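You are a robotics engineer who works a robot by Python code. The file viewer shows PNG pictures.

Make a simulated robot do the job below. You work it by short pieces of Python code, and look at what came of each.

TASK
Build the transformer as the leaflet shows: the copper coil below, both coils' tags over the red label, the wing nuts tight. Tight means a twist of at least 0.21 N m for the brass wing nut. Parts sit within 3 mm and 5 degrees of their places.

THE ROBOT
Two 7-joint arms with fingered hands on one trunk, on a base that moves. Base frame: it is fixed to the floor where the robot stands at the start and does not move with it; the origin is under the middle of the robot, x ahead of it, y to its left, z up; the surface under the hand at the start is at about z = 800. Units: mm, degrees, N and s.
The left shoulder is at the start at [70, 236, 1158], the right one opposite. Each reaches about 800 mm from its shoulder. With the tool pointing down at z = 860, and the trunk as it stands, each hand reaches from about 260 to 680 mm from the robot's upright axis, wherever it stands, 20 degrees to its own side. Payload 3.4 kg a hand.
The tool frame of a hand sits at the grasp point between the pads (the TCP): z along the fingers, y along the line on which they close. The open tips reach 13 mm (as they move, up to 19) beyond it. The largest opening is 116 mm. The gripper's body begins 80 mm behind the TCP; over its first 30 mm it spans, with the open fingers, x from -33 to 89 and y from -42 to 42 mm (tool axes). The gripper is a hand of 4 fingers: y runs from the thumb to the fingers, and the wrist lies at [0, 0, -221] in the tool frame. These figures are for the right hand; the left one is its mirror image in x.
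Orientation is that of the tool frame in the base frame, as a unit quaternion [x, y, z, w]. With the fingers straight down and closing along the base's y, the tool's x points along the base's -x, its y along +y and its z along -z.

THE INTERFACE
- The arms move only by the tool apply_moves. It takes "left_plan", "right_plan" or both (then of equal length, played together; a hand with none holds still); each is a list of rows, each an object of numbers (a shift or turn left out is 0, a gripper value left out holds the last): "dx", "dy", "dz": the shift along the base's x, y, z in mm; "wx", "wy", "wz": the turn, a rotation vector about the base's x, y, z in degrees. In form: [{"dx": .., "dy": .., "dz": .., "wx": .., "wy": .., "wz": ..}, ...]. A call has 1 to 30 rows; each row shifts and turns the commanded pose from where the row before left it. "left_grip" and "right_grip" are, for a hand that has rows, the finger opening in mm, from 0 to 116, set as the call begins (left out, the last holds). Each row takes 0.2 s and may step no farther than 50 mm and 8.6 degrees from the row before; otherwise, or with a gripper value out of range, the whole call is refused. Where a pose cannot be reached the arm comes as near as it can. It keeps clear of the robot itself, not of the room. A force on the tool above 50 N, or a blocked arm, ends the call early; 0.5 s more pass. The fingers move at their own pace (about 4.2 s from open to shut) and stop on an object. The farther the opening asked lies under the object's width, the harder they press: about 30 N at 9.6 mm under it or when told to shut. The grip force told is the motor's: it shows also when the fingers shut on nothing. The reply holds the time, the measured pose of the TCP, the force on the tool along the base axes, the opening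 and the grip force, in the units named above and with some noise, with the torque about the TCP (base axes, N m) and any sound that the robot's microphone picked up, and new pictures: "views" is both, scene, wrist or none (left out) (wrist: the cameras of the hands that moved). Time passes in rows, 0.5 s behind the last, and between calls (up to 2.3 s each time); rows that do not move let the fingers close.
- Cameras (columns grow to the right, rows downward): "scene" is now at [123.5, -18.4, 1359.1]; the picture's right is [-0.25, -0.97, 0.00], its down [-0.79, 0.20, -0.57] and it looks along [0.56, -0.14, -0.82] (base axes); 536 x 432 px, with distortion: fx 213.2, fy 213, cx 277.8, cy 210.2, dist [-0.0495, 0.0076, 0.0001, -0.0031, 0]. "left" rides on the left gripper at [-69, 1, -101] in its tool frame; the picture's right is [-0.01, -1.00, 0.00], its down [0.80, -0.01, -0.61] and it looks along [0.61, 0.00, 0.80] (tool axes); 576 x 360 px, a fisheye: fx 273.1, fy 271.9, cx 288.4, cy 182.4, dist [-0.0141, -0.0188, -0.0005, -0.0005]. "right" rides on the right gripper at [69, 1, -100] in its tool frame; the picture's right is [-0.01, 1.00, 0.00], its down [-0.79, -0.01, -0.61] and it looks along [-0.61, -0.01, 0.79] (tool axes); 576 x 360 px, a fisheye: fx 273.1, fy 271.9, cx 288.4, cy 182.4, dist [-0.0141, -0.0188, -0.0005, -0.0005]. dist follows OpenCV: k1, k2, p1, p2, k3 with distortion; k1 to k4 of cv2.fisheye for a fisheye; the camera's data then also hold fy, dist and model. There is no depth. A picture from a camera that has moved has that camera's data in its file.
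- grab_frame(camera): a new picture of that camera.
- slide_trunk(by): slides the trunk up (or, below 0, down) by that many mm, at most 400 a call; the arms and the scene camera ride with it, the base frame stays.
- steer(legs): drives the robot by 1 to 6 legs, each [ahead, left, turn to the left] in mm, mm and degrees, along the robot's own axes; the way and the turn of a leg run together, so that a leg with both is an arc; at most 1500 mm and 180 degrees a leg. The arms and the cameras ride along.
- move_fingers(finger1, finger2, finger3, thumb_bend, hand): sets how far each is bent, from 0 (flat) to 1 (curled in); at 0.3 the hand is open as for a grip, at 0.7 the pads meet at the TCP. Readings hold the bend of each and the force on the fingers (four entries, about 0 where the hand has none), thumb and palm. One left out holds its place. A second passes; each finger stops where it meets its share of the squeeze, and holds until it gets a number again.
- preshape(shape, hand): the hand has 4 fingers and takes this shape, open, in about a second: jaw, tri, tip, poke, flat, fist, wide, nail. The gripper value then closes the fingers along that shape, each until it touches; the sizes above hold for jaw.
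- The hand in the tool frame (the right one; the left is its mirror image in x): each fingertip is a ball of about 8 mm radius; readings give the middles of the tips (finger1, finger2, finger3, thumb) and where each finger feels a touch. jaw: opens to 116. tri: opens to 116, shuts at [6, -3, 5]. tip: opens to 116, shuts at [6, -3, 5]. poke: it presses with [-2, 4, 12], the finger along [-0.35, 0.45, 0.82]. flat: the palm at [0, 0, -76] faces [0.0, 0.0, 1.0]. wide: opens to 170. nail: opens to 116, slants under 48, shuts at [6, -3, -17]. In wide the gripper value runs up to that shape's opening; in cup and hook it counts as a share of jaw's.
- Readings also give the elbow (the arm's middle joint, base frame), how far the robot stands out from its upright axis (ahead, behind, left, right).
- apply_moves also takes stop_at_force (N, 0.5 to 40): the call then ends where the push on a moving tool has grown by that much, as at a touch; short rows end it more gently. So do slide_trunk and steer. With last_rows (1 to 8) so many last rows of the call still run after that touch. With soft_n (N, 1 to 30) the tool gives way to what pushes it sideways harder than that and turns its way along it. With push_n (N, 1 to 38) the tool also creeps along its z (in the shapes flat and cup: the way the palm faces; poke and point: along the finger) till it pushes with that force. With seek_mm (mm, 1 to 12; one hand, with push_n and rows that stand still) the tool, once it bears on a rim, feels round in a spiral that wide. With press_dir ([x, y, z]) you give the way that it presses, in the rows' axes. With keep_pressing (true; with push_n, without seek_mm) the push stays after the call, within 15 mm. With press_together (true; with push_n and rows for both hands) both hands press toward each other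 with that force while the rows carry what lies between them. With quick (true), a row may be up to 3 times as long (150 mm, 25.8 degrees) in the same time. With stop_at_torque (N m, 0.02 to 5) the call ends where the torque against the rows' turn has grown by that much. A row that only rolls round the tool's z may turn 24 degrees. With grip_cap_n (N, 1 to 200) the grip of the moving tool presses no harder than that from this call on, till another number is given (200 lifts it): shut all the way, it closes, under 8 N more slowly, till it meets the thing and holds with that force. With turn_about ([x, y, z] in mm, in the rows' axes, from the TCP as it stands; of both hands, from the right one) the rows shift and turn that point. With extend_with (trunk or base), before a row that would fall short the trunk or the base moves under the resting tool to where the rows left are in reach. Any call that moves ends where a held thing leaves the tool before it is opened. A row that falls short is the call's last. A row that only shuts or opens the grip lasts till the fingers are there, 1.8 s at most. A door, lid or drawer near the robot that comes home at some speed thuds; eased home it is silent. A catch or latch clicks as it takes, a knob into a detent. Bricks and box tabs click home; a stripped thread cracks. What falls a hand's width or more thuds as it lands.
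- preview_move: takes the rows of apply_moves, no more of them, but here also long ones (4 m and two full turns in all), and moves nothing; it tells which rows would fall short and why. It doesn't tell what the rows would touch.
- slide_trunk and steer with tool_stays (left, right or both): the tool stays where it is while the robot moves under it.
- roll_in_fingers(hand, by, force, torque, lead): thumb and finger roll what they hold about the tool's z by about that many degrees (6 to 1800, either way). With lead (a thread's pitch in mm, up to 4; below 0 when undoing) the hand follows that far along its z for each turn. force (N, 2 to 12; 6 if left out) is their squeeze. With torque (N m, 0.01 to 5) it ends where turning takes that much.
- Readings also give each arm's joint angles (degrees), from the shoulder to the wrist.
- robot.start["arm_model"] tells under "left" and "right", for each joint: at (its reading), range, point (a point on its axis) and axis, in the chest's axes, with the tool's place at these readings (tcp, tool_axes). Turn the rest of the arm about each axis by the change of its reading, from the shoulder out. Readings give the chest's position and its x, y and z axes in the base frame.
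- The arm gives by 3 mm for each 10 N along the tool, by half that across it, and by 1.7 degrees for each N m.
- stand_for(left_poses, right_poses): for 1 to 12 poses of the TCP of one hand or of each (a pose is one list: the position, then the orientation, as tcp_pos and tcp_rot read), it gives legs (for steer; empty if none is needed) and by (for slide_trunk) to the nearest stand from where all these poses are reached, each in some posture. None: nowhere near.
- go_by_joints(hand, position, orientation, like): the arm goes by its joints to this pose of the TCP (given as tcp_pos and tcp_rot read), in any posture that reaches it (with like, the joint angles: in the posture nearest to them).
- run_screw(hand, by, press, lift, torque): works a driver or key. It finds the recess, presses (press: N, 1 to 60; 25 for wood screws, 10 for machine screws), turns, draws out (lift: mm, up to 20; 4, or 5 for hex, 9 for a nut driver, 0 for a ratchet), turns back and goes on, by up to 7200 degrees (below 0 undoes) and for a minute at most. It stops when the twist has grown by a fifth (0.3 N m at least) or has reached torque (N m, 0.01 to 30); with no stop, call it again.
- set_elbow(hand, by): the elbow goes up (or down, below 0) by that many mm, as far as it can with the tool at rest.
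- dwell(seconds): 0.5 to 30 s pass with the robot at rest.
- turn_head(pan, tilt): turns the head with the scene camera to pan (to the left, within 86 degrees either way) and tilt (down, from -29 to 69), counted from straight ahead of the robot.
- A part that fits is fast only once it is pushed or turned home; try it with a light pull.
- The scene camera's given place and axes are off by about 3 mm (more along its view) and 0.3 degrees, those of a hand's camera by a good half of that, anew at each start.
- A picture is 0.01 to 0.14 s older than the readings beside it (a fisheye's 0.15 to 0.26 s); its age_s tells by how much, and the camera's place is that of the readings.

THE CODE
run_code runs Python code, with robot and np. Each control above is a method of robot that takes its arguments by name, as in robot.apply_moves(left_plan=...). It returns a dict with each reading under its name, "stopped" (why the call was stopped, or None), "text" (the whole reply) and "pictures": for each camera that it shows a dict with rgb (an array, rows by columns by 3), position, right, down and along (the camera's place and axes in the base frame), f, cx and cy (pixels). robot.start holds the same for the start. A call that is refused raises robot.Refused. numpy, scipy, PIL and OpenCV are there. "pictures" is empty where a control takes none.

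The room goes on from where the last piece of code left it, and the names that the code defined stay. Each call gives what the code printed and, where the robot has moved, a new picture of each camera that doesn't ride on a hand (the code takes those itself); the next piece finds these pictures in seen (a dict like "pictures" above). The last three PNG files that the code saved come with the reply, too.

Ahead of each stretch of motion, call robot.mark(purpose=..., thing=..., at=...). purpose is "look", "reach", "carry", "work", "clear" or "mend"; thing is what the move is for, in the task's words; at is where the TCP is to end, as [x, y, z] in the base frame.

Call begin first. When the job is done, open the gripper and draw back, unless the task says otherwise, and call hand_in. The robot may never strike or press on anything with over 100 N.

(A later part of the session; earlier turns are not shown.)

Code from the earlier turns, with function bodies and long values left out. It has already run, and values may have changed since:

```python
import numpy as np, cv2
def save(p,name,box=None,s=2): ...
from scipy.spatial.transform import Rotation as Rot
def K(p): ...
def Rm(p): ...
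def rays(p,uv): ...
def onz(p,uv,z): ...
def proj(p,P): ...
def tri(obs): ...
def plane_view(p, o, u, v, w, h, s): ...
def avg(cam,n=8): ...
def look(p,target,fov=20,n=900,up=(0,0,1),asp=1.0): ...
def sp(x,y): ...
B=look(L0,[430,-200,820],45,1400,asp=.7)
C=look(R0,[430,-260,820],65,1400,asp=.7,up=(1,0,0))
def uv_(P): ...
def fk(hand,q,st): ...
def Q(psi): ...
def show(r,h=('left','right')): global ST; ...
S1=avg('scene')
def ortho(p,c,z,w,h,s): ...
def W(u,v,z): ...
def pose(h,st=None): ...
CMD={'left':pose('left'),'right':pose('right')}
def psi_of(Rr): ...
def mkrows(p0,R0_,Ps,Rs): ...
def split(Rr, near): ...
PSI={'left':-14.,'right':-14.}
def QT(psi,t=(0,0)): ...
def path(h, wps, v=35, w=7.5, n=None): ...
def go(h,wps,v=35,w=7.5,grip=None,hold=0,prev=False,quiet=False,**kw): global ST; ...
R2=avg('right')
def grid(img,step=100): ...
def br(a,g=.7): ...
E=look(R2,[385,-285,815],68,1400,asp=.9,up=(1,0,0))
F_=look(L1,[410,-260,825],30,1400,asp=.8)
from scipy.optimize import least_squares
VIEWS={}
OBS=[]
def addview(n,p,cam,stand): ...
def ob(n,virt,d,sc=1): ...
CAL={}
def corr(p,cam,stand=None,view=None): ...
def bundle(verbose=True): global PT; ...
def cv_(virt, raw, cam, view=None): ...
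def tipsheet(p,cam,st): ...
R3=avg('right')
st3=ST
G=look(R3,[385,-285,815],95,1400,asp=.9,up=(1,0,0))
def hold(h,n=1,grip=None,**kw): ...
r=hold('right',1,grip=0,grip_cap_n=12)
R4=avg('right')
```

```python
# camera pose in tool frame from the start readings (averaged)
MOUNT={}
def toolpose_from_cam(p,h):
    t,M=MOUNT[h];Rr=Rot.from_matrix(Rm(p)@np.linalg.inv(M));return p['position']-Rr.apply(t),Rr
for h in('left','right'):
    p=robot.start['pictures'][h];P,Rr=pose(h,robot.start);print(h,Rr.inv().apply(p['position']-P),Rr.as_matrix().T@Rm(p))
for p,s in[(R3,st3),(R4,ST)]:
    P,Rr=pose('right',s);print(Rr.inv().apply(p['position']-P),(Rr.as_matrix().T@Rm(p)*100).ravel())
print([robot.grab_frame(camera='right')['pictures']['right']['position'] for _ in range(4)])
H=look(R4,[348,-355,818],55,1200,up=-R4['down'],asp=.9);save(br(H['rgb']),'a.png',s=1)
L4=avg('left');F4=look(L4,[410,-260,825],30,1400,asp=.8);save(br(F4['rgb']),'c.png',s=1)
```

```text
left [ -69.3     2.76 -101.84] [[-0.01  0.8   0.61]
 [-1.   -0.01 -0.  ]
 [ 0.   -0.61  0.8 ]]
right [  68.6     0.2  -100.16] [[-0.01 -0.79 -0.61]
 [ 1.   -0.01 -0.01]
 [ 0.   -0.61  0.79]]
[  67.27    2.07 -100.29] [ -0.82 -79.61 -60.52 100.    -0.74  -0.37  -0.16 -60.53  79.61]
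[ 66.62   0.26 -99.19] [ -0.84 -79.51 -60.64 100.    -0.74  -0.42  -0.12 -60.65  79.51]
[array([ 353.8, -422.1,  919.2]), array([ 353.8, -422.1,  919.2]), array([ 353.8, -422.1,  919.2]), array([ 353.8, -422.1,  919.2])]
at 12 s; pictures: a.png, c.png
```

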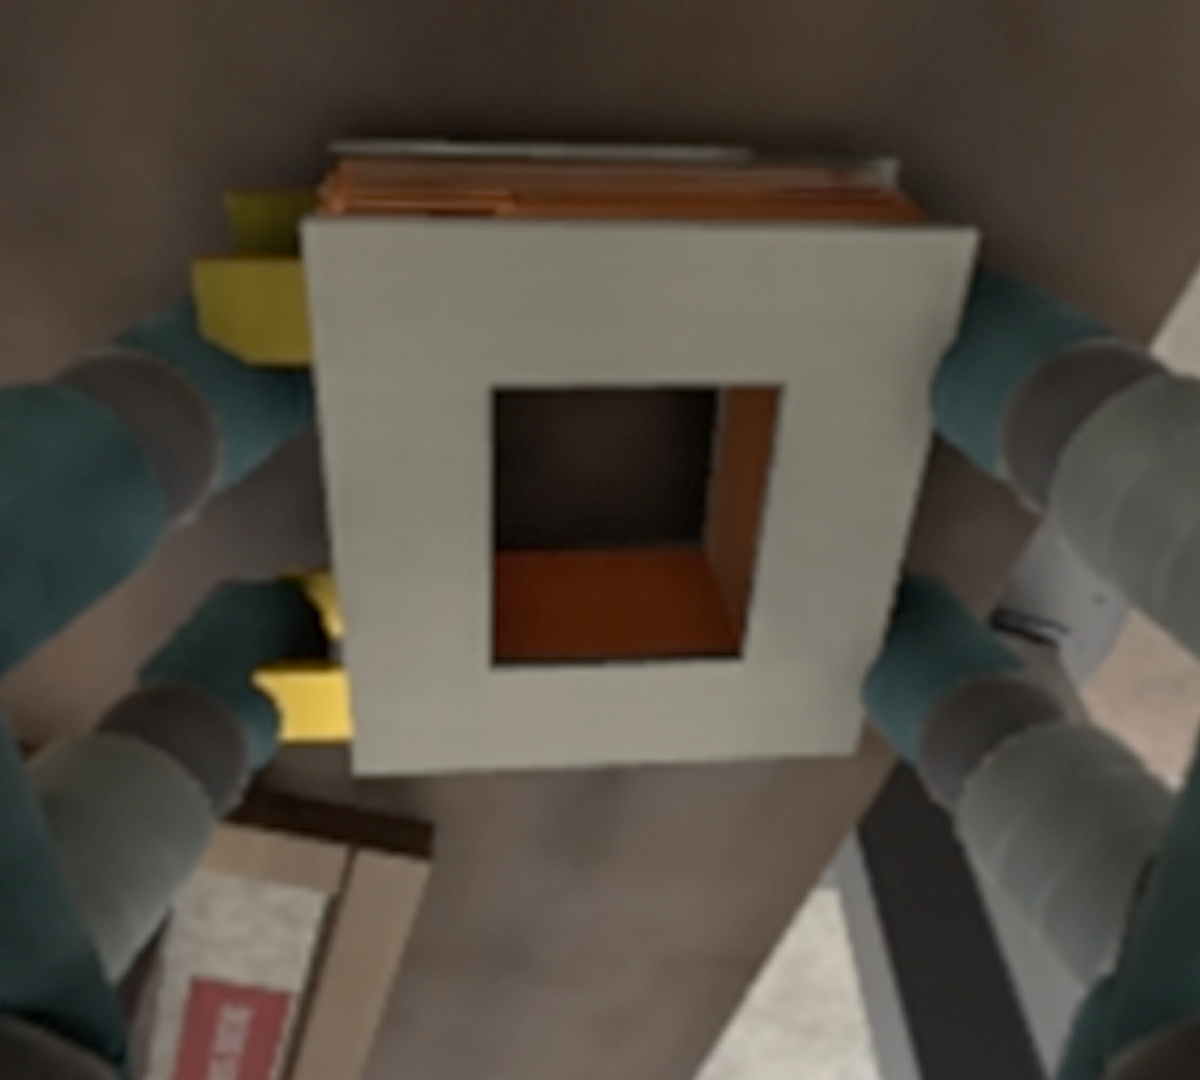

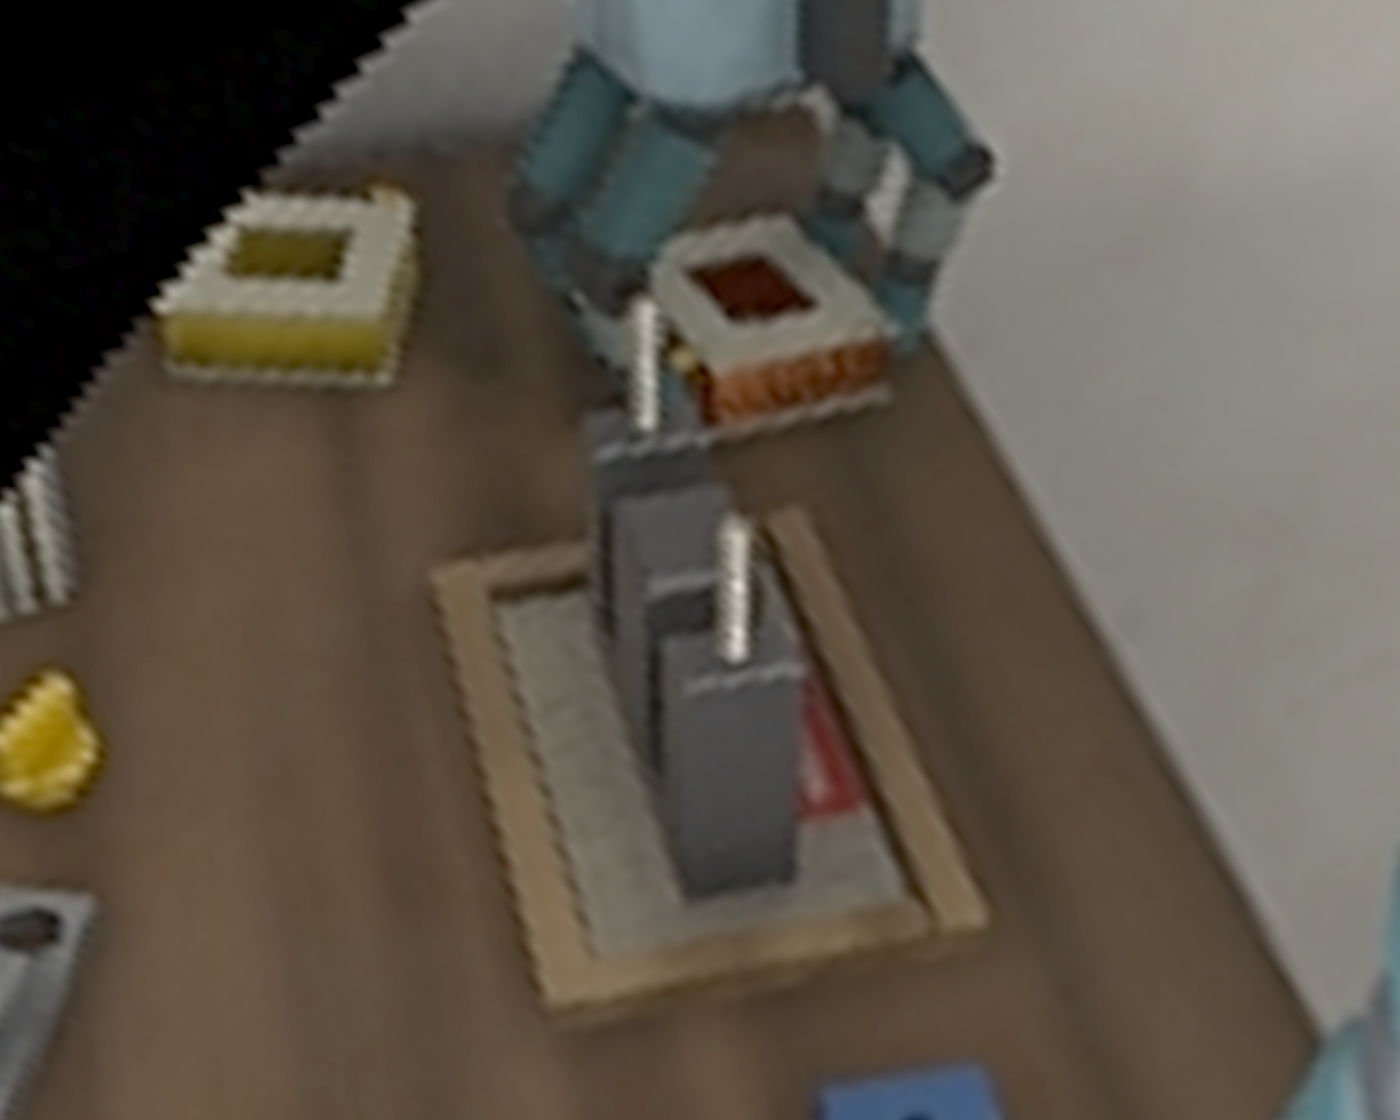

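```python
def pnp(v,obj,uv,x0,R0_):
    obj=np.array(obj,float);uv=np.array(uv,float)
    f=lambda x:(proj(v,x[:3]+(Rot.from_rotvec(x[3:])*R0_).apply(obj))-uv).ravel()
    s=least_squares(f,np.r_[x0,0,0,0]);print('pnp rms',np.sqrt((s.fun**2).mean()).round(2))
    return s.x[:3],Rot.from_rotvec(s.x[3:])*R0_
# coil frame: +x tags, z up, origin at top centre
a_,b_,ha,hb=29,31.8,13.6,16.5
COIL=[(a_,b_,0),(a_,-b_,0),(-a_,-b_,0),(-a_,b_,0),(ha,hb,0),(ha,-hb,0),(-ha,-hb,0),(-ha,hb,0)]
for v,raw,uv in[(E,R2,[(853,669),(1181,631),(1221,967),(876,952),(929,737),(1101,725),(1117,875),(940,874),(1231,946)]),(G,R3,[(807,659),(1088,611),(1145,956),(828,905),(865,716),(1016,703),(1036,851),(877,839),(1176,927)]),(H,R4,[(354,775),(301,219),(979,228),(853,751),(491,667),(491,386),(785,384),(743,660),(897,158)])]:
    X,Rr=pnp(cv_(v,raw,'right'),COIL+[(-a_,-b_,-23)],uv,[346,-355,820],Rot.identity());print(X,Rr.as_euler('xyz',degrees=True))
P,Rt=pose('right');print('in tool',Rt.inv().apply(X-P))
```

```text
pnp rms 0.82
[ 346.18 -355.34  820.52] [ 0.32 -0.82  3.01]
pnp rms 1.02
[ 345.53 -355.89  818.26] [-0.41 -0.45  3.21]
pnp rms 1.61
[ 345.83 -355.51  823.79] [ 0.01 -5.27  0.74]
in tool [-0.05  4.27 -3.59]
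at 12 s; pictures: none, as the robot has not moved
```

```python
def tool_for(Xo,Ro,P,Rt,Xd,Rd,near):
    D=Rd*Ro.inv();Rn=D*Rt;Pn=np.array(Xd,float)+D.apply(P-Xo);ps,t=split(Rn,near);return Pn,ps,t
Rz=lambda a:Rot.from_euler('z',a,degrees=True)
CORE=np.array([432.7,-225.5]);YAW=166.3
P,Rt=np.array([350.4,-355.2,820.6]),CMD['right'][1]
Pn,ps,t=tool_for(X,Rr,P,Rt,[*CORE,935],Rz(YAW),256);print(Pn,ps,t)
wps=[([351,-355,860],95),([372,-322,930],160,t*.4),(Pn,ps,t)]
go('right',wps,prev=True)
robot.mark(purpose='carry',thing='copper coil',at=[429,-225,838])
r=go('right',wps,v=25,w=8)
R5=avg('right');L5=avg('left');save(br(R5['rgb']),'b.png')
H5=look(R5,[*CORE,915],60,1200,up=-R5['down'],asp=1.1);save(br(H5['rgb']),'a.png',s=1)
```

```text
[ 428.5  -224.74  931.4 ] 258.86292360453217 [-1.24 -5.13]
24 every row is in reach
right fingertips at the last pose, as now bent (base frame): [[469.0, -213.0, 929.0], [460.0, -249.0, 929.0], [388.0, -235.0, 924.0], [401.0, -200.0, 924.0]]
t 17.3 stopped None base [153.9, 159.8, -14.1] chest [156.9, 162.5, 1157.5]
right [430.8, -223.2, 932.0] psi -101.0 z [ 0.09 -0.02 -1.  ] F [-0.2, -0.2, -2.7] T [-0.03, 0.01, 0.02] w 54.3 g 12.1
   q [26.8, 85.0, -26.4, 134.2, -96.7, 89.8, -136.9] elbow uv [ 215. -313. 1138.] ff [9.3, 8.9, 15.1, 0.0, 8.1, 0.0] tips [[19.7, 37.0, 5.3], [-19.3, 35.7, 5.3], [-19.9, -38.8, 3.9], [17.3, -32.4, 4.0]] bend [0.5, 0.51, 0.49, 0.52]
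  + right_touch : [[19.5, 31.0, 3.9], [-18.6, 29.6, 3.4], [-18.8, -37.3, -2.4], [21.9, -33.1, -5.7]]
  + right joints allow a turn about the tool's z of : [310.0, -30.0]
at 17 s; pictures: scene, b.png, a.png
```

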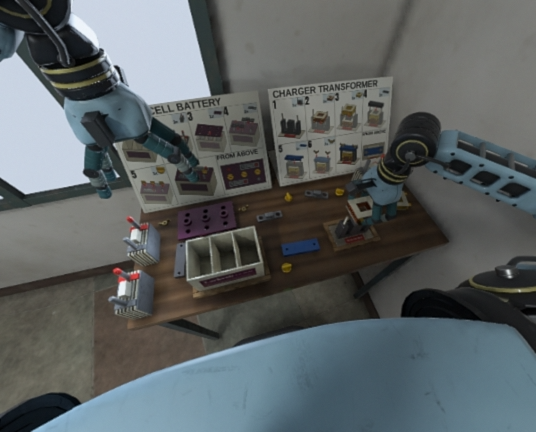

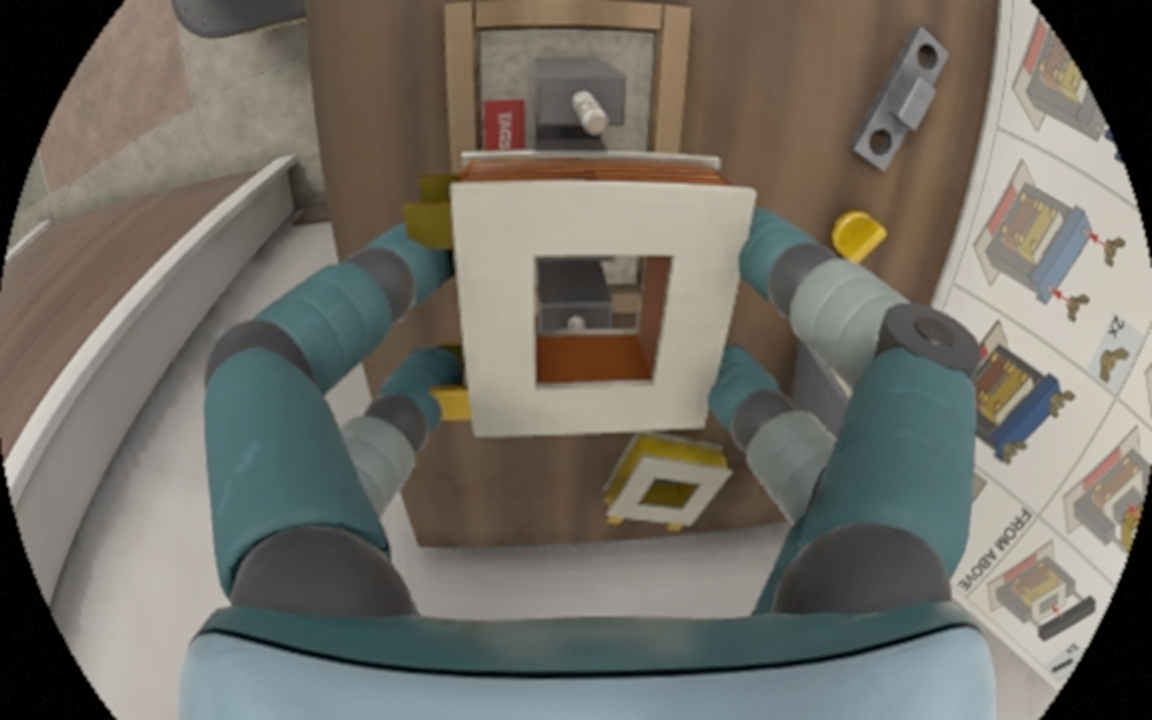

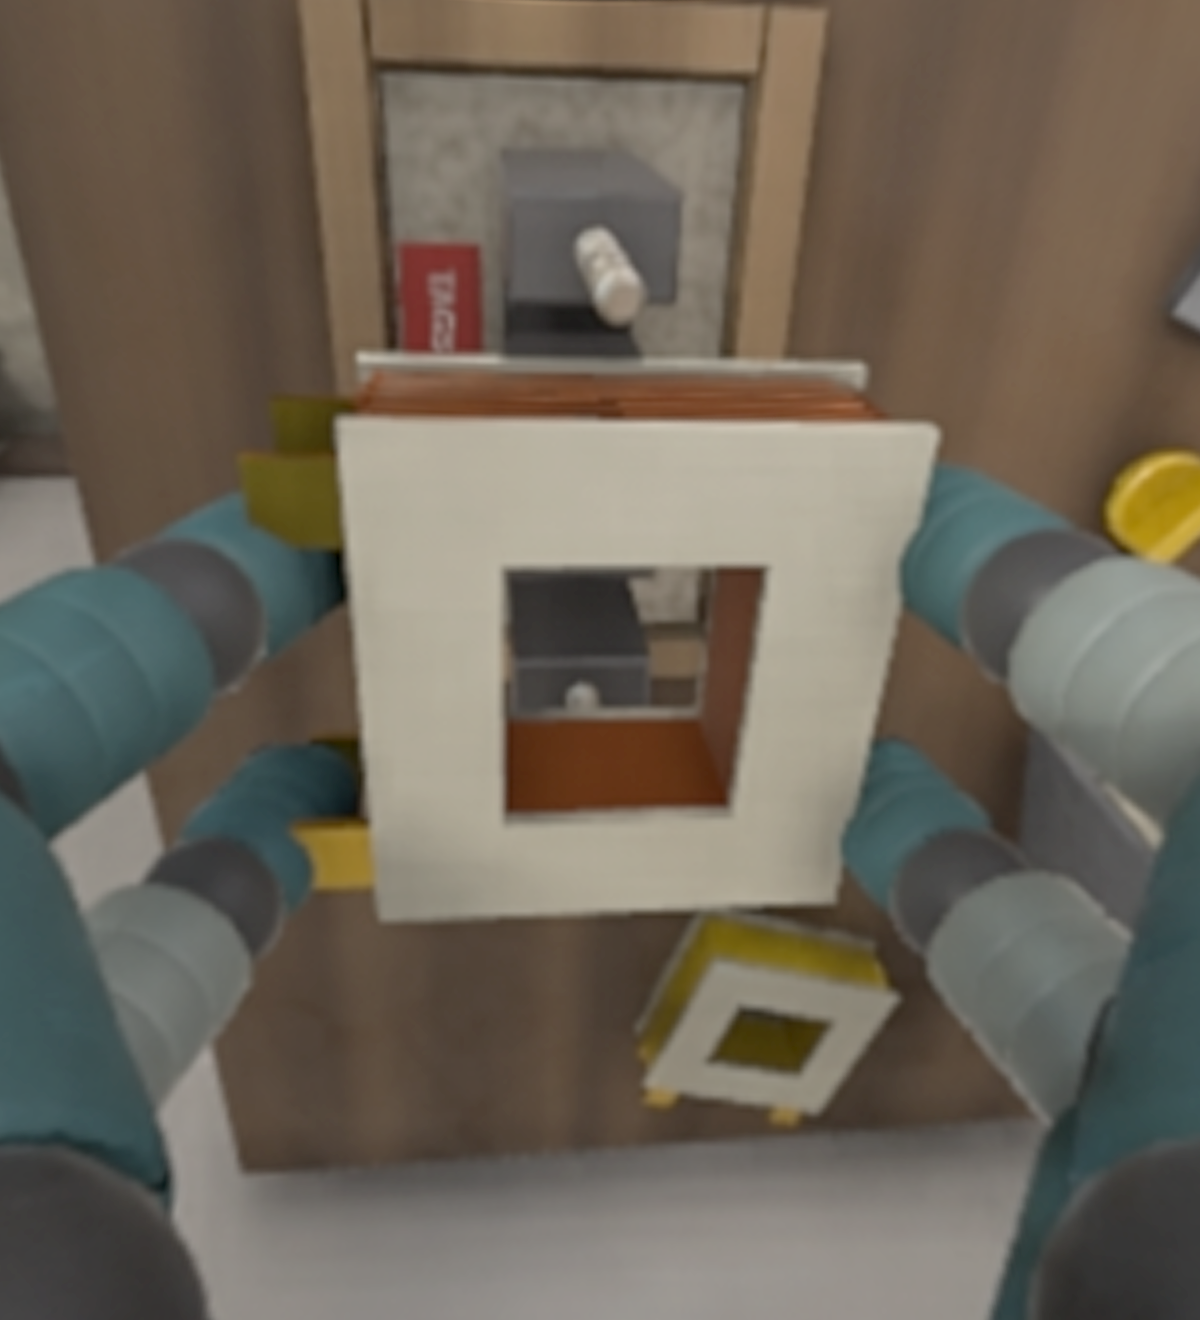

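```python
import inspect
def bundle(verbose=True,only=None):
    names=sorted({o[1] for o in OBS if sum(1 for a in OBS if a[1]==o[1])>1});obs=[o for o in OBS if o[1] in names]
    cams=['left','right','scene'];vs=list(VIEWS)
    X0=[]
    for k in names:
        A=np.zeros((3,3));b=np.zeros(3)
        for n,kk,v in obs:
            if kk==k:
                p=VIEWS[n][0];w=Rm(p)@v;M=np.eye(3)-np.outer(w,w);A+=M;b+=M@p['position']
        X0.append(np.linalg.solve(A,b))
    sig=np.r_[[1.6]*3,[.17]*3,[1.6]*3,[.17]*3,3,3,5,[.3]*3,np.tile([.8]*3+[.08]*3,len(vs))]
    nc=len(sig);iv=np.array([vs.index(o[0]) for o in obs]);ip=np.array([names.index(o[1]) for o in obs]);vv=np.array([o[2] for o in obs])
    ic=np.array([cams.index(VIEWS[n][1]) for n in vs]);M0=np.array([Rm(VIEWS[n][0]) for n in vs]);P0=np.array([VIEWS[n][0]['position'] for n in vs]);ff=np.array([VIEWS[n][0]['f'] for n in vs])
    def res(x):
        c=x[:18].reshape(3,6)[ic]+x[18:nc].reshape(-1,6);pos=P0+np.einsum('nij,nj->ni',M0,c[:,:3]);Mi=np.linalg.inv(M0@Rot.from_rotvec(c[:,3:],degrees=True).as_matrix())
        d=np.einsum('nij,nj->ni',Mi[iv],x[nc:].reshape(-1,3)[ip]-pos[iv]);d/=np.linalg.norm(d,axis=1,keepdims=True)
        return np.r_[((d-vv)*ff[iv,None]/.4).ravel(),x[:nc]/sig]
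    s=least_squares(res,np.r_[np.zeros(nc),np.ravel(X0)],loss='soft_l1',f_scale=2);e=res(s.x)
    for i,c in enumerate(cams): CAL[c]=s.x[6*i:6*i+6]
    for i,n in enumerate(vs): CAL['v'+n]=s.x[18+6*i:24+6*i]
    global PT;PT=dict(zip(names,s.x[nc:].reshape(-1,3)))
    en=np.linalg.norm(e[:3*len(obs)].reshape(-1,3),axis=1)*.4
    print('rms px',np.sqrt((en**2).mean()).round(2),[(o[0],o[1],round(float(x),1)) for o,x in zip(obs,en) if x>.9])
    for c in cams+['v'+n for n in vs[-3:]]: print(c,CAL[c])
    for k in names:
        if only is None or any(k.startswith(o) for o in only): print(k,PT[k],uv_(PT[k])[0])
addview('R5',R5,'right',1)
ob('R5',H5,dict(studL=(622,298),sbL=(595,246),fBL=(827,9),yA=(715,956),yB=(902,995),yC=(819,1114),yD=(642,1087),lFo=(510,195),lBo=(681,192),lFb=(502,149),lBb=(626,151),rFi=(514,660),rBi=(646,657)))
ob('R5',R5,dict(k1=(927,55),k2=(880,142)),2)
ob('L0',B,dict(lFo=(720,449),lBo=(622,447),lFb=(711,585),lBb=(631,579),rFi=(748,252),rBi=(663,248)))
ob('L1',F_,dict(lFo=(809,677),lBo=(685,692),lFb=(799,892),lBb=(692,907),rFi=(716,446),rBi=(605,459)))
ob('R0',C,dict(lFo=(446,490),lBo=(459,422),rFi=(659,539),rBi=(672,467)))
bundle(only=['s','l','r','y','f','cu'])
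Hc=cv_(H5,R5,'right','R5')
X5,Rr5=pnp(Hc,COIL+[(-a_,-b_,-23),(a_,-b_,-23)],[(379,921),(336,417),(939,425),(835,902),(504,822),(504,568),(767,566),(731,815),(865,362),(357,352)],[*CORE,935],Rz(166));print(X5,uv_(X5),Rr5.as_euler('xyz',degrees=True))
print(uv_(onz(Hc,[(510,195),(681,192),(673,302),(508,302),(514,660),(646,657),(513,577),(626,575)],864.3)))
```

```text
rms px 0.4 [('R0', 'yA', 1.1), ('R0', 'yB', 1.1), ('R1', 'yA', 1.7), ('R5', 'yA', 1.2), ('L0', 'lFo', 1.2)]
left [ 0.68 -1.41 -0.93  0.07  0.06 -0.03]
right [-0.88  2.75  1.3  -0.3  -0.07 -0.02]
scene [ 0.88  3.7  -6.58 -0.18  0.19 -0.3 ]
vR2 [ 0.36 -0.44  0.34  0.04  0.04 -0.03]
vR3 [-0.3   1.3  -0.98 -0.03 -0.01  0.  ]
vR5 [-0.59 -0.43  0.78  0.02 -0.34  0.13]
cuBL [ 373.53 -322.98  821.79] [ 440.18 -223.79  821.79]
cuBR [ 377.01 -385.76  821.78] [ 458.64 -283.9   821.78]
cuFL [ 315.84 -325.86  819.96] [ 384.87 -240.44  819.96]
cuFR [ 319.58 -389.01  822.08] [ 403.68 -300.85  822.08]
fBL [ 496.48 -166.68  806.05] [521.98 -42.53 806.05]
fBR [ 462.37 -309.98  804.69] [ 523.29 -189.83  804.69]
fFL [ 402.78 -144.45  805.39] [425.68 -43.47 805.39]
fFR [ 368.84 -287.25  805.  ] [ 427.04 -190.24  805.  ]
lBb [ 455.41 -183.08  801.  ] [486.06 -68.31 801.  ]
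lBo [ 456.08 -182.81  864.94] [486.64 -67.9  864.94]
lFb [ 431.27 -177.75  800.24] [461.34 -68.94 800.24]
lFo [ 431.12 -178.03  864.29] [461.27 -69.24 864.29]
rBi [ 437.11 -260.62  865.58] [ 486.92 -147.98  865.58]
rFi [ 412.68 -255.7   864.54] [ 462.02 -149.08  864.54]
sbL [ 442.1  -187.69  863.74] [474.24 -75.99 863.74]
sbR [ 423.43 -263.57  865.5 ] [ 474.34 -154.13  865.5 ]
studL [ 442.22 -187.77  899.38] [474.38 -76.03 899.38]
studR [ 423.53 -265.62  898.29] [ 474.94 -156.1   898.29]
yA [ 438.63 -395.16  821.62] [ 520.71 -278.22  821.62]
yB [ 493.01 -428.01  821.11] [ 581.39 -297.04  821.11]
yC [ 462.81 -478.51  822.07] [ 564.21 -353.32  822.07]
yD [ 408.71 -445.22  822.01] [ 503.7  -334.    822.01]
yh1 [618.88 233.34 815.58] [544.7  375.18 815.58]
pnp rms 0.63
[ 432.06 -221.62  936.  ] [[ 472.64 -111.33  936.  ]] [  0.19  -0.54 165.9 ]
[[ 461.34  -69.21  864.3 ]
 [ 486.76  -67.99  864.3 ]
 [ 486.84  -83.87  864.3 ]
 [ 461.02  -84.46  864.3 ]
 [ 462.   -149.26  864.3 ]
 [ 486.92 -148.96  864.3 ]
 [ 461.81 -131.94  864.3 ]
 [ 482.12 -131.63  864.3 ]]
at 17 s; pictures: none, as the robot has not moved
```

```python
def rel(h,du=0,dv=0,dz=0,dpsi=0,dt=(0,0)):
    p,Rc=CMD[h];ps,t=split(Rc,PSI[h]);return (p+W(du,dv,dz),ps+dpsi,t+np.array(dt))
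r=go('right',[rel('right',1.3,-4.3,-12,.4),rel('right',1.5,-5,-43,.4)],v=12,hold=2)
R6=avg('right');H6=look(R6,[*CORE,872],60,1200,up=-R6['down'],asp=1.0);save(br(H6['rgb']),'a.png',s=1)
```

```text
t 18.7 stopped None base [153.9, 159.8, -14.1] chest [156.9, 162.4, 1157.5]
right [430.0, -230.3, 888.6] psi -100.5 z [ 0.09 -0.02 -1.  ] F [0.0, 0.0, -2.7] T [-0.03, -0.02, 0.02] w 54.3 g 11.8
   q [21.8, 85.1, -30.5, 132.5, -102.9, 83.0, -138.3] elbow uv [ 216. -309. 1133.] ff [9.3, 9.1, 15.1, 0.0, 8.1, 0.0] tips [[19.7, 37.0, 5.3], [-19.3, 35.7, 5.3], [-19.9, -38.8, 3.9], [17.3, -32.4, 4.0]] bend [0.5, 0.51, 0.49, 0.52]
  + left_mean force : [0.07, 0.02, 0.14]
  + right_mean force : [0.45, -0.12, -3.07]
  + right_touch : [[19.0, 31.3, 3.4], [-18.3, 29.6, 4.2], [-18.9, -36.8, -1.9], [22.3, -33.0, -4.7]]
  + right joints allow a turn about the tool's z of : [310.0, -30.0]
at 19 s; pictures: scene, a.png
```

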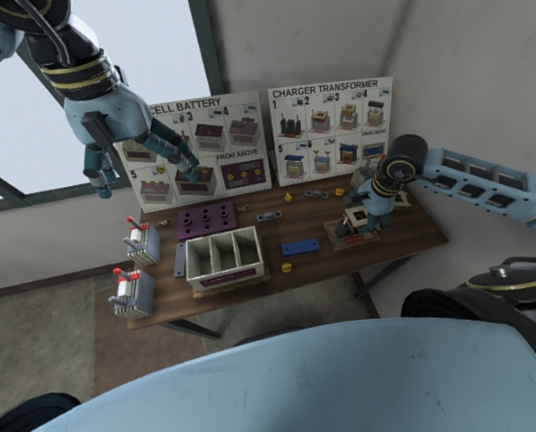

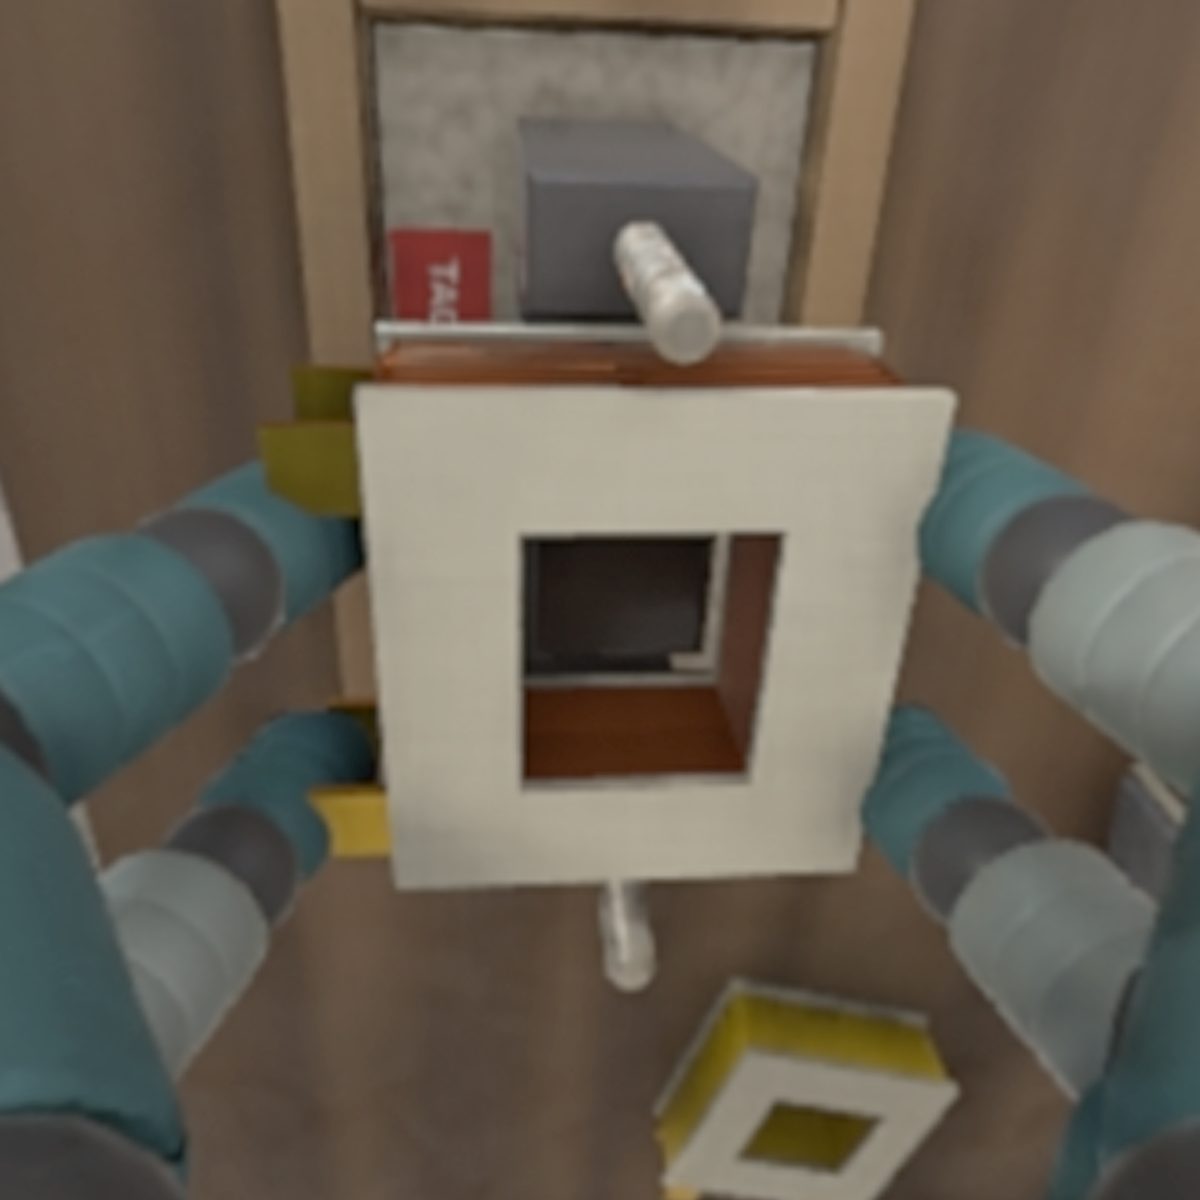

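```python
addview('R6',R6,'right',1)
ob('R6',H6,dict(studL=(689,331),studR=(629,965),sbL=(641,246),yA=(747,1049),yB=(961,1087),yD=(664,1181),lFo=(529,178),lBo=(757,179),lFb=(520,118),lBb=(669,122)))
bundle(only=['s','l','r','y'])
Hc=cv_(H6,R6,'right','R6')
X6,Rr6=pnp(Hc,COIL+[(-a_,-b_,-23),(a_,-b_,-23)],[(397,889),(355,384),(957,392),(853,869),(522,791),(522,535),(785,533),(749,783),(881,329),(376,321)],[*CORE,893],Rz(166));print(X6,uv_(X6),Rr6.as_euler('xyz',degrees=True))
print(uv_(onz(Hc,[(529,178),(757,179),(742,316),(525,316),(698,652),(713,540),(536,655)],864.5)))
```

```text
rms px 0.39 [('R0', 'yA', 1.1), ('R0', 'yB', 1.2), ('R1', 'yA', 1.7), ('R5', 'yA', 1.2), ('R5', 'yB', 0.9), ('L0', 'lFo', 1.2)]
left [ 1.16 -1.52 -1.07  0.12  0.03 -0.03]
right [-1.3   2.33  0.98 -0.4  -0.07 -0.03]
scene [ 1.01  3.62 -6.26 -0.14  0.19 -0.26]
vR3 [-0.26  1.04 -0.87 -0.02 -0.01  0.  ]
vR5 [ 0.11 -0.21  1.54  0.08 -0.27  0.22]
vR6 [-1.28 -0.15 -0.91 -0.07 -0.   -0.06]
lBb [ 455.98 -183.35  801.05] [486.68 -68.44 801.05]
lBo [ 456.61 -183.25  865.07] [487.26 -68.19 865.07]
lFb [ 431.98 -177.96  800.39] [462.08 -68.98 800.39]
lFo [ 431.69 -178.24  864.22] [461.87 -69.32 864.22]
rBi [ 437.58 -260.9   865.4 ] [ 487.44 -148.14  865.4 ]
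rFi [ 413.16 -255.97  864.32] [ 462.55 -149.23  864.32]
sbL [ 442.68 -188.01  863.81] [474.88 -76.16 863.81]
sbR [ 423.84 -263.95  865.33] [ 474.83 -154.41  865.33]
studL [ 442.62 -188.06  899.36] [474.84 -76.22 899.36]
studR [ 423.49 -265.92  898.21] [ 474.97 -156.4   898.21]
yA [ 439.11 -395.57  821.24] [ 521.28 -278.5   821.24]
yB [ 493.25 -428.45  821.13] [ 581.73 -297.41  821.13]
yC [ 463.25 -479.01  821.91] [ 564.76 -353.69  821.91]
yD [ 409.23 -446.01  820.88] [ 504.4  -334.64  820.88]
yh1 [619.38 232.79 816.12] [545.32 374.76 816.12]
pnp rms 1.19
[ 433.01 -226.11  892.77] [[ 474.65 -115.47  892.77]] [  0.14  -0.66 166.62]
[[ 461.89  -69.22  864.5 ]
 [ 487.49  -68.36  864.5 ]
 [ 487.61  -83.74  864.5 ]
 [ 461.66  -84.44  864.5 ]
 [ 486.92 -131.56  864.5 ]
 [ 487.22 -113.72  864.5 ]
 [ 463.85 -131.93  864.5 ]]
at 19 s; pictures: none, as the robot has not moved
```

```python
r=go('right',[rel('right',0,-.8,-3),rel('right',0,-.8,-58)],v=4.5,stop_at_force=6)
R7=avg('right',3);save(br(R7['rgb']),'a.png')
L7=avg('left',4);save(br(look(L7,[*CORE,845],18,900)['rgb']),'b.png',s=1)
```

```text
t 20.1 stopped stopped in row 4 (right hand): the force on the tool changed by as much as was asked; the commanded pose now lies on the row's line, as far along as the tool got base [154.0, 159.8, -14.1] chest [157.5, 161.6, 1157.7]
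right [429.9, -229.8, 881.7] psi -100.6 z [ 0.09 -0.02 -1.  ] F [2.5, -0.7, -4.6] T [0.0, -0.01, -0.06] w 53.7 g 12.2
   q [21.0, 85.5, -31.1, 132.5, -103.7, 81.7, -138.2] elbow uv [ 214. -312. 1134.] ff [10.3, 9.4, 14.2, 0.0, 7.6, 0.0] tips [[19.7, 37.0, 5.3], [-19.3, 35.7, 5.3], [-19.6, -37.5, 4.0], [17.3, -32.4, 4.0]] bend [0.5, 0.51, 0.49, 0.52]
  + right_touch : [[19.5, 31.8, 5.0], [-18.2, 30.1, 3.4], [-19.0, -36.4, -1.1], [23.1, -33.1, -3.6]]
  + right joints allow a turn about the tool's z of : [310.0, -30.0]
  + stopped in row 4 (right hand) : the force on the tool changed by as much as was asked; the commanded pose now lies on the row's line, as far along as the tool got
at 20 s; pictures: scene, a.png, b.png
```

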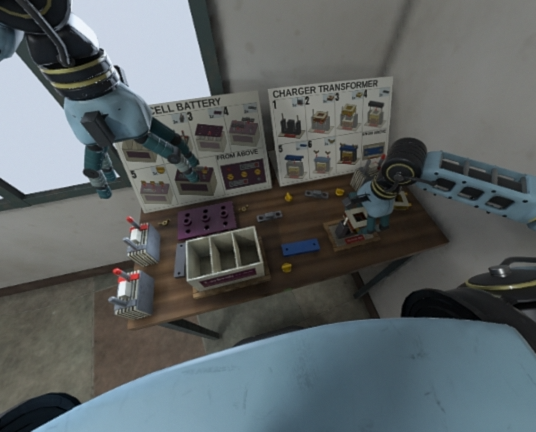

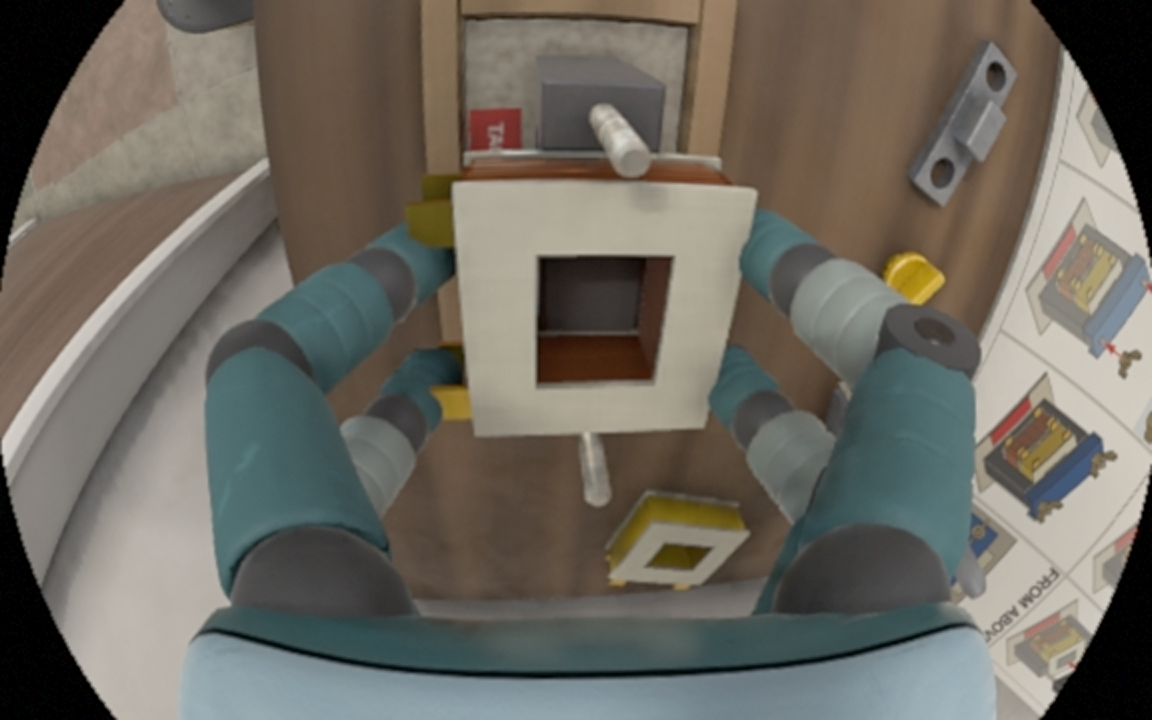

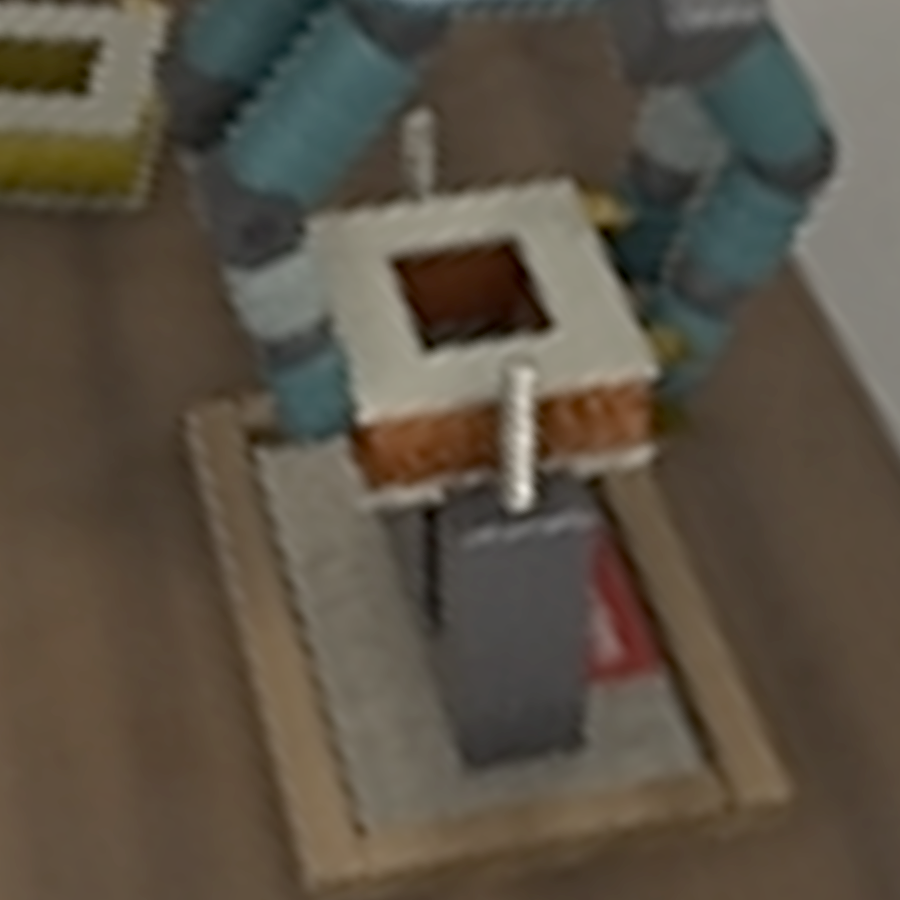

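```python
r=go('right',[rel('right',.4,0,-4),rel('right',.4,0,-52)],v=4.5,stop_at_force=10)
R7=avg('right',3);save(br(R7['rgb']),'a.png')
L7=avg('left',4);save(br(look(L7,[*CORE,845],18,900)['rgb']),'b.png',s=1)
```

```text
t 23.4 stopped stopped in row 13 (right hand): the force on the tool changed by as much as was asked; the commanded pose now lies on the row's line, as far along as the tool got base [153.9, 159.8, -14.1] chest [156.5, 161.0, 1158.0]
right [430.3, -229.3, 836.1] psi -100.6 z [ 0.09 -0.02 -1.  ] F [0.7, 0.2, 1.3] T [-0.01, -0.09, -0.06] w 53.6 g 12.5
   q [17.2, 81.9, -35.3, 129.6, -111.4, 77.6, -138.3] elbow uv [ 215. -309. 1111.] ff [9.6, 9.0, 15.8, 0.1, 7.5, 0.1] tips [[19.7, 37.0, 5.3], [-19.3, 35.7, 5.3], [-19.6, -37.5, 4.0], [17.3, -32.4, 4.0]] bend [0.5, 0.51, 0.49, 0.52]
  + right_touch : [[18.9, 32.0, 4.0], [-17.2, 30.2, 4.2], [-18.5, -36.8, -2.4], [21.6, -33.4, -4.1]]
  + right joints allow a turn about the tool's z of : [340.0, -30.0]
  + stopped in row 13 (right hand) : the force on the tool changed by as much as was asked; the commanded pose now lies on the row's line, as far along as the tool got
at 23 s; pictures: scene, a.png, b.png
```

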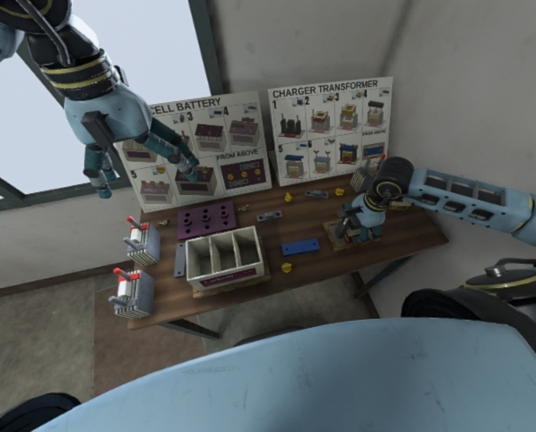

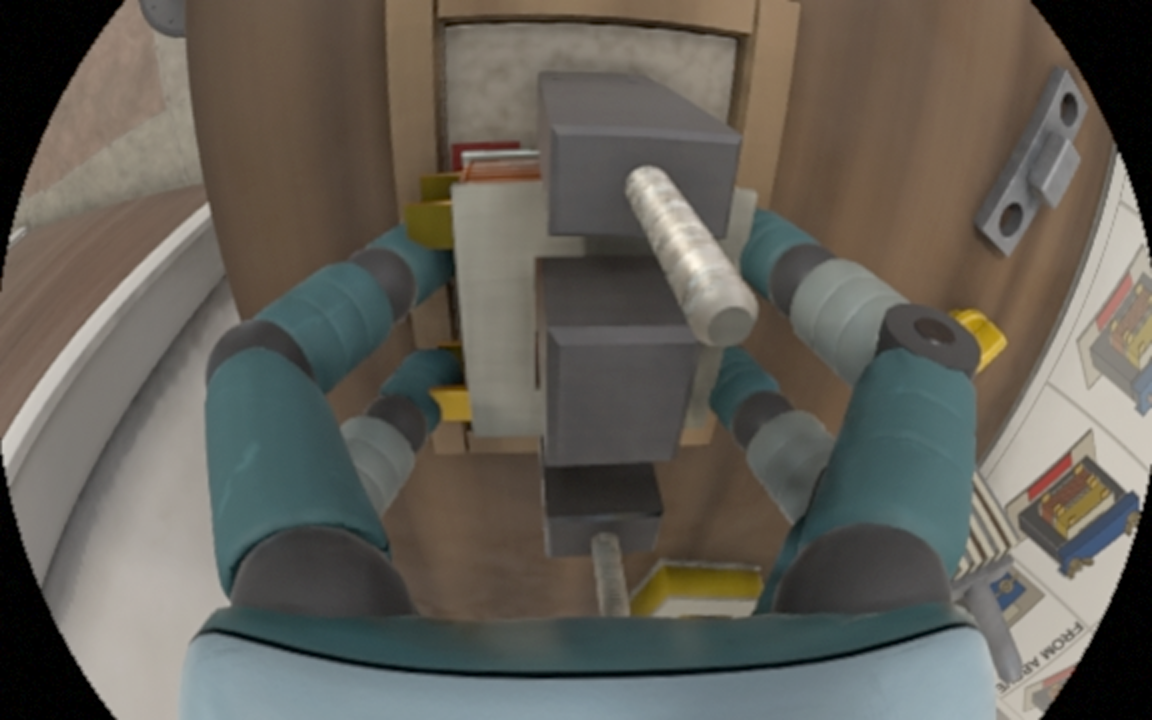

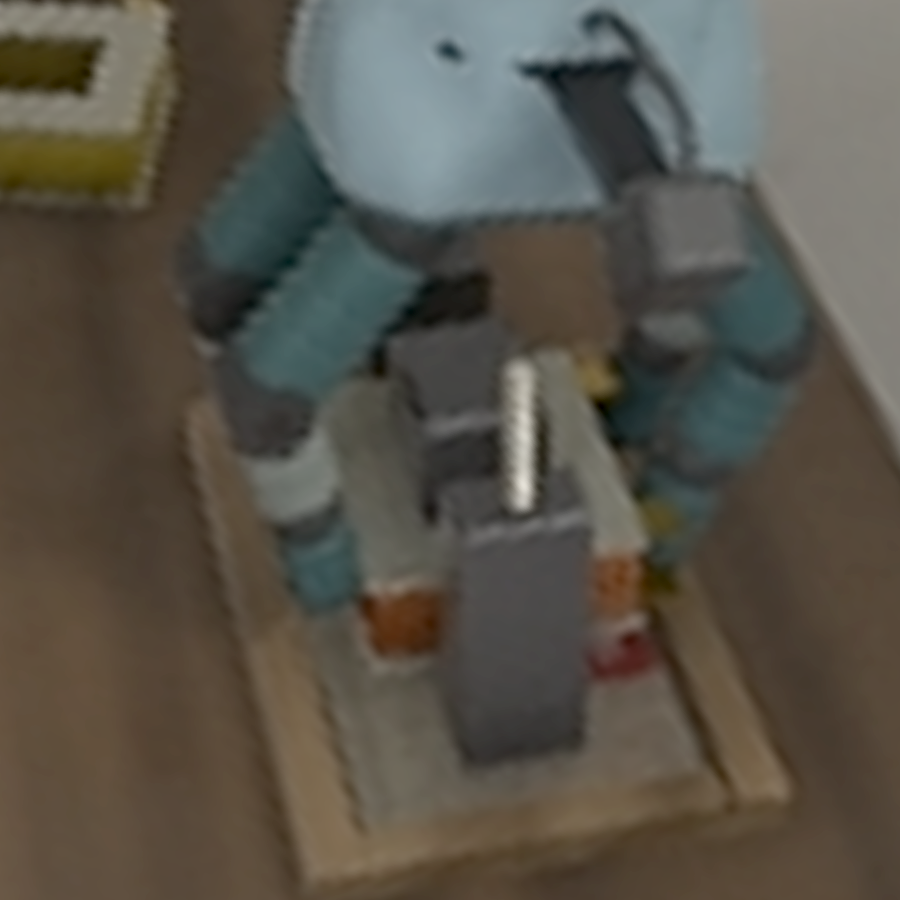

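```python
print('table edge',uv_(onz(cv_(H5,R5,'right','R5'),[(243,1171),(600,1153),(1000,1122),(75,478)],798)))
print('baseboard',uv_(onz(corr(S1,'scene'),[(905/2.5,745/2.5),(935/2.5,810/2.5)],0)),uv_(onz(corr(S1,'scene'),[(925/2.5,745/2.5),(955/2.5,810/2.5)],80)))
YC=np.mean([PT[k] for k in['yA','yB','yC','yD']],0);ya=np.radians(239.3);YG=YC+4*np.array([np.cos(ya),np.sin(ya),0]);print(YC,uv_(YG))
robot.mark(purpose='clear',thing='copper coil',at=[430,-229,925])
r=hold('right',1,grip=90)
wps=[rel('right',0,0,55),(W(478,-135,930),245),(W(530,-280,915),160),(YG*[1,1,0]+W(0,14,885),149.3)]
go('right',wps,prev=True)
```

```text
table edge [[ 368.15 -401.07  798.  ]
 [ 496.28 -404.04  798.  ]
 [ 651.12 -400.76  798.  ]
 [ 365.38 -139.74  798.  ]]
baseboard [[ 381.04 -405.21    0.  ]
 [ 229.35 -408.36    0.  ]] [[ 359.51 -416.61   80.  ]
 [ 217.13 -417.03   80.  ]]
[ 451.21 -437.26  821.29] [[ 541.89 -319.89  821.29]]
t 24.7 stopped None base [153.9, 159.8, -14.1] chest [156.6, 160.9, 1158.1]
right [429.9, -230.0, 836.1] psi -100.5 z [ 0.09 -0.02 -1.  ] F [-0.2, 0.5, 0.6] T [-0.01, 0.0, 0.03] w 90.9 g 0.0
   q [17.2, 81.5, -35.4, 129.4, -111.5, 77.9, -138.3] elbow uv [ 221. -312. 1106.] ff [0.0, 0.0, 0.0, 0.1, 0.1, 0.1] tips [[19.0, 52.8, 5.0], [-18.8, 53.0, 4.9], [-19.3, -53.5, 5.0], [18.4, -54.3, 3.9]] bend [0.39, 0.39, 0.39, 0.39]
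  + left_mean force : [-0.07, -0.01, 0.07]
  + right_mean force : [-0.52, -0.68, 0.61]
  + right joints allow a turn about the tool's z of : [340.0, -30.0]
18 every row is in reach
right fingertips at the last pose, as now bent (base frame): [[441.0, -483.0, 880.0], [408.0, -464.0, 880.0], [463.0, -372.0, 880.0], [495.0, -391.0, 881.0]]
at 25 s; pictures: scene
```

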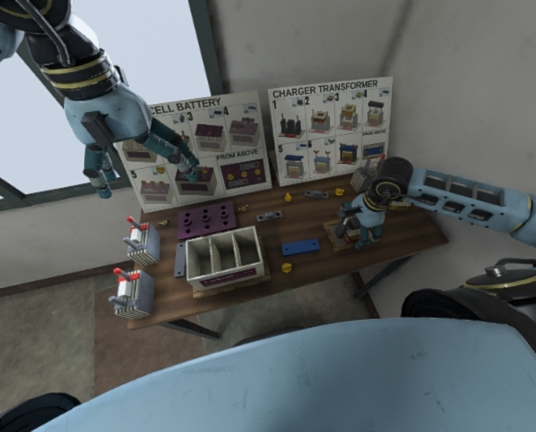

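```python
robot.mark(purpose='reach',thing='yellow coil',at=[449,-441,815])
r=go('right',wps,v=28,grip=84)
R8=avg('right');save(br(R8['rgb']),'b.png')
H8=look(R8,YC,45,1000,up=-R8['down']);save(br(H8['rgb']),'a.png',s=1)
```

```text
t 29.0 stopped None base [153.9, 159.8, -14.1] chest [156.7, 160.5, 1158.1]
right [451.2, -428.6, 885.9] psi -211.0 z [-0.    0.01 -1.  ] F [-0.6, -0.1, 0.3] T [0.0, 0.0, 0.05] w 85.0 g 0.2
   q [28.0, 77.7, -27.2, 89.6, -100.7, 91.5, -68.0] elbow uv [ 233. -304. 1106.] ff [0.0, 0.0, 0.1, 0.1, 0.0, 0.0] tips [[18.9, 50.1, 5.6], [-19.6, 49.5, 4.9], [-19.1, -50.2, 4.5], [17.9, -50.6, 5.7]] bend [0.41, 0.41, 0.41, 0.4]
  + right joints allow a turn about the tool's z of : [240.0, -100.0]
at 29 s; pictures: scene, b.png, a.png
```

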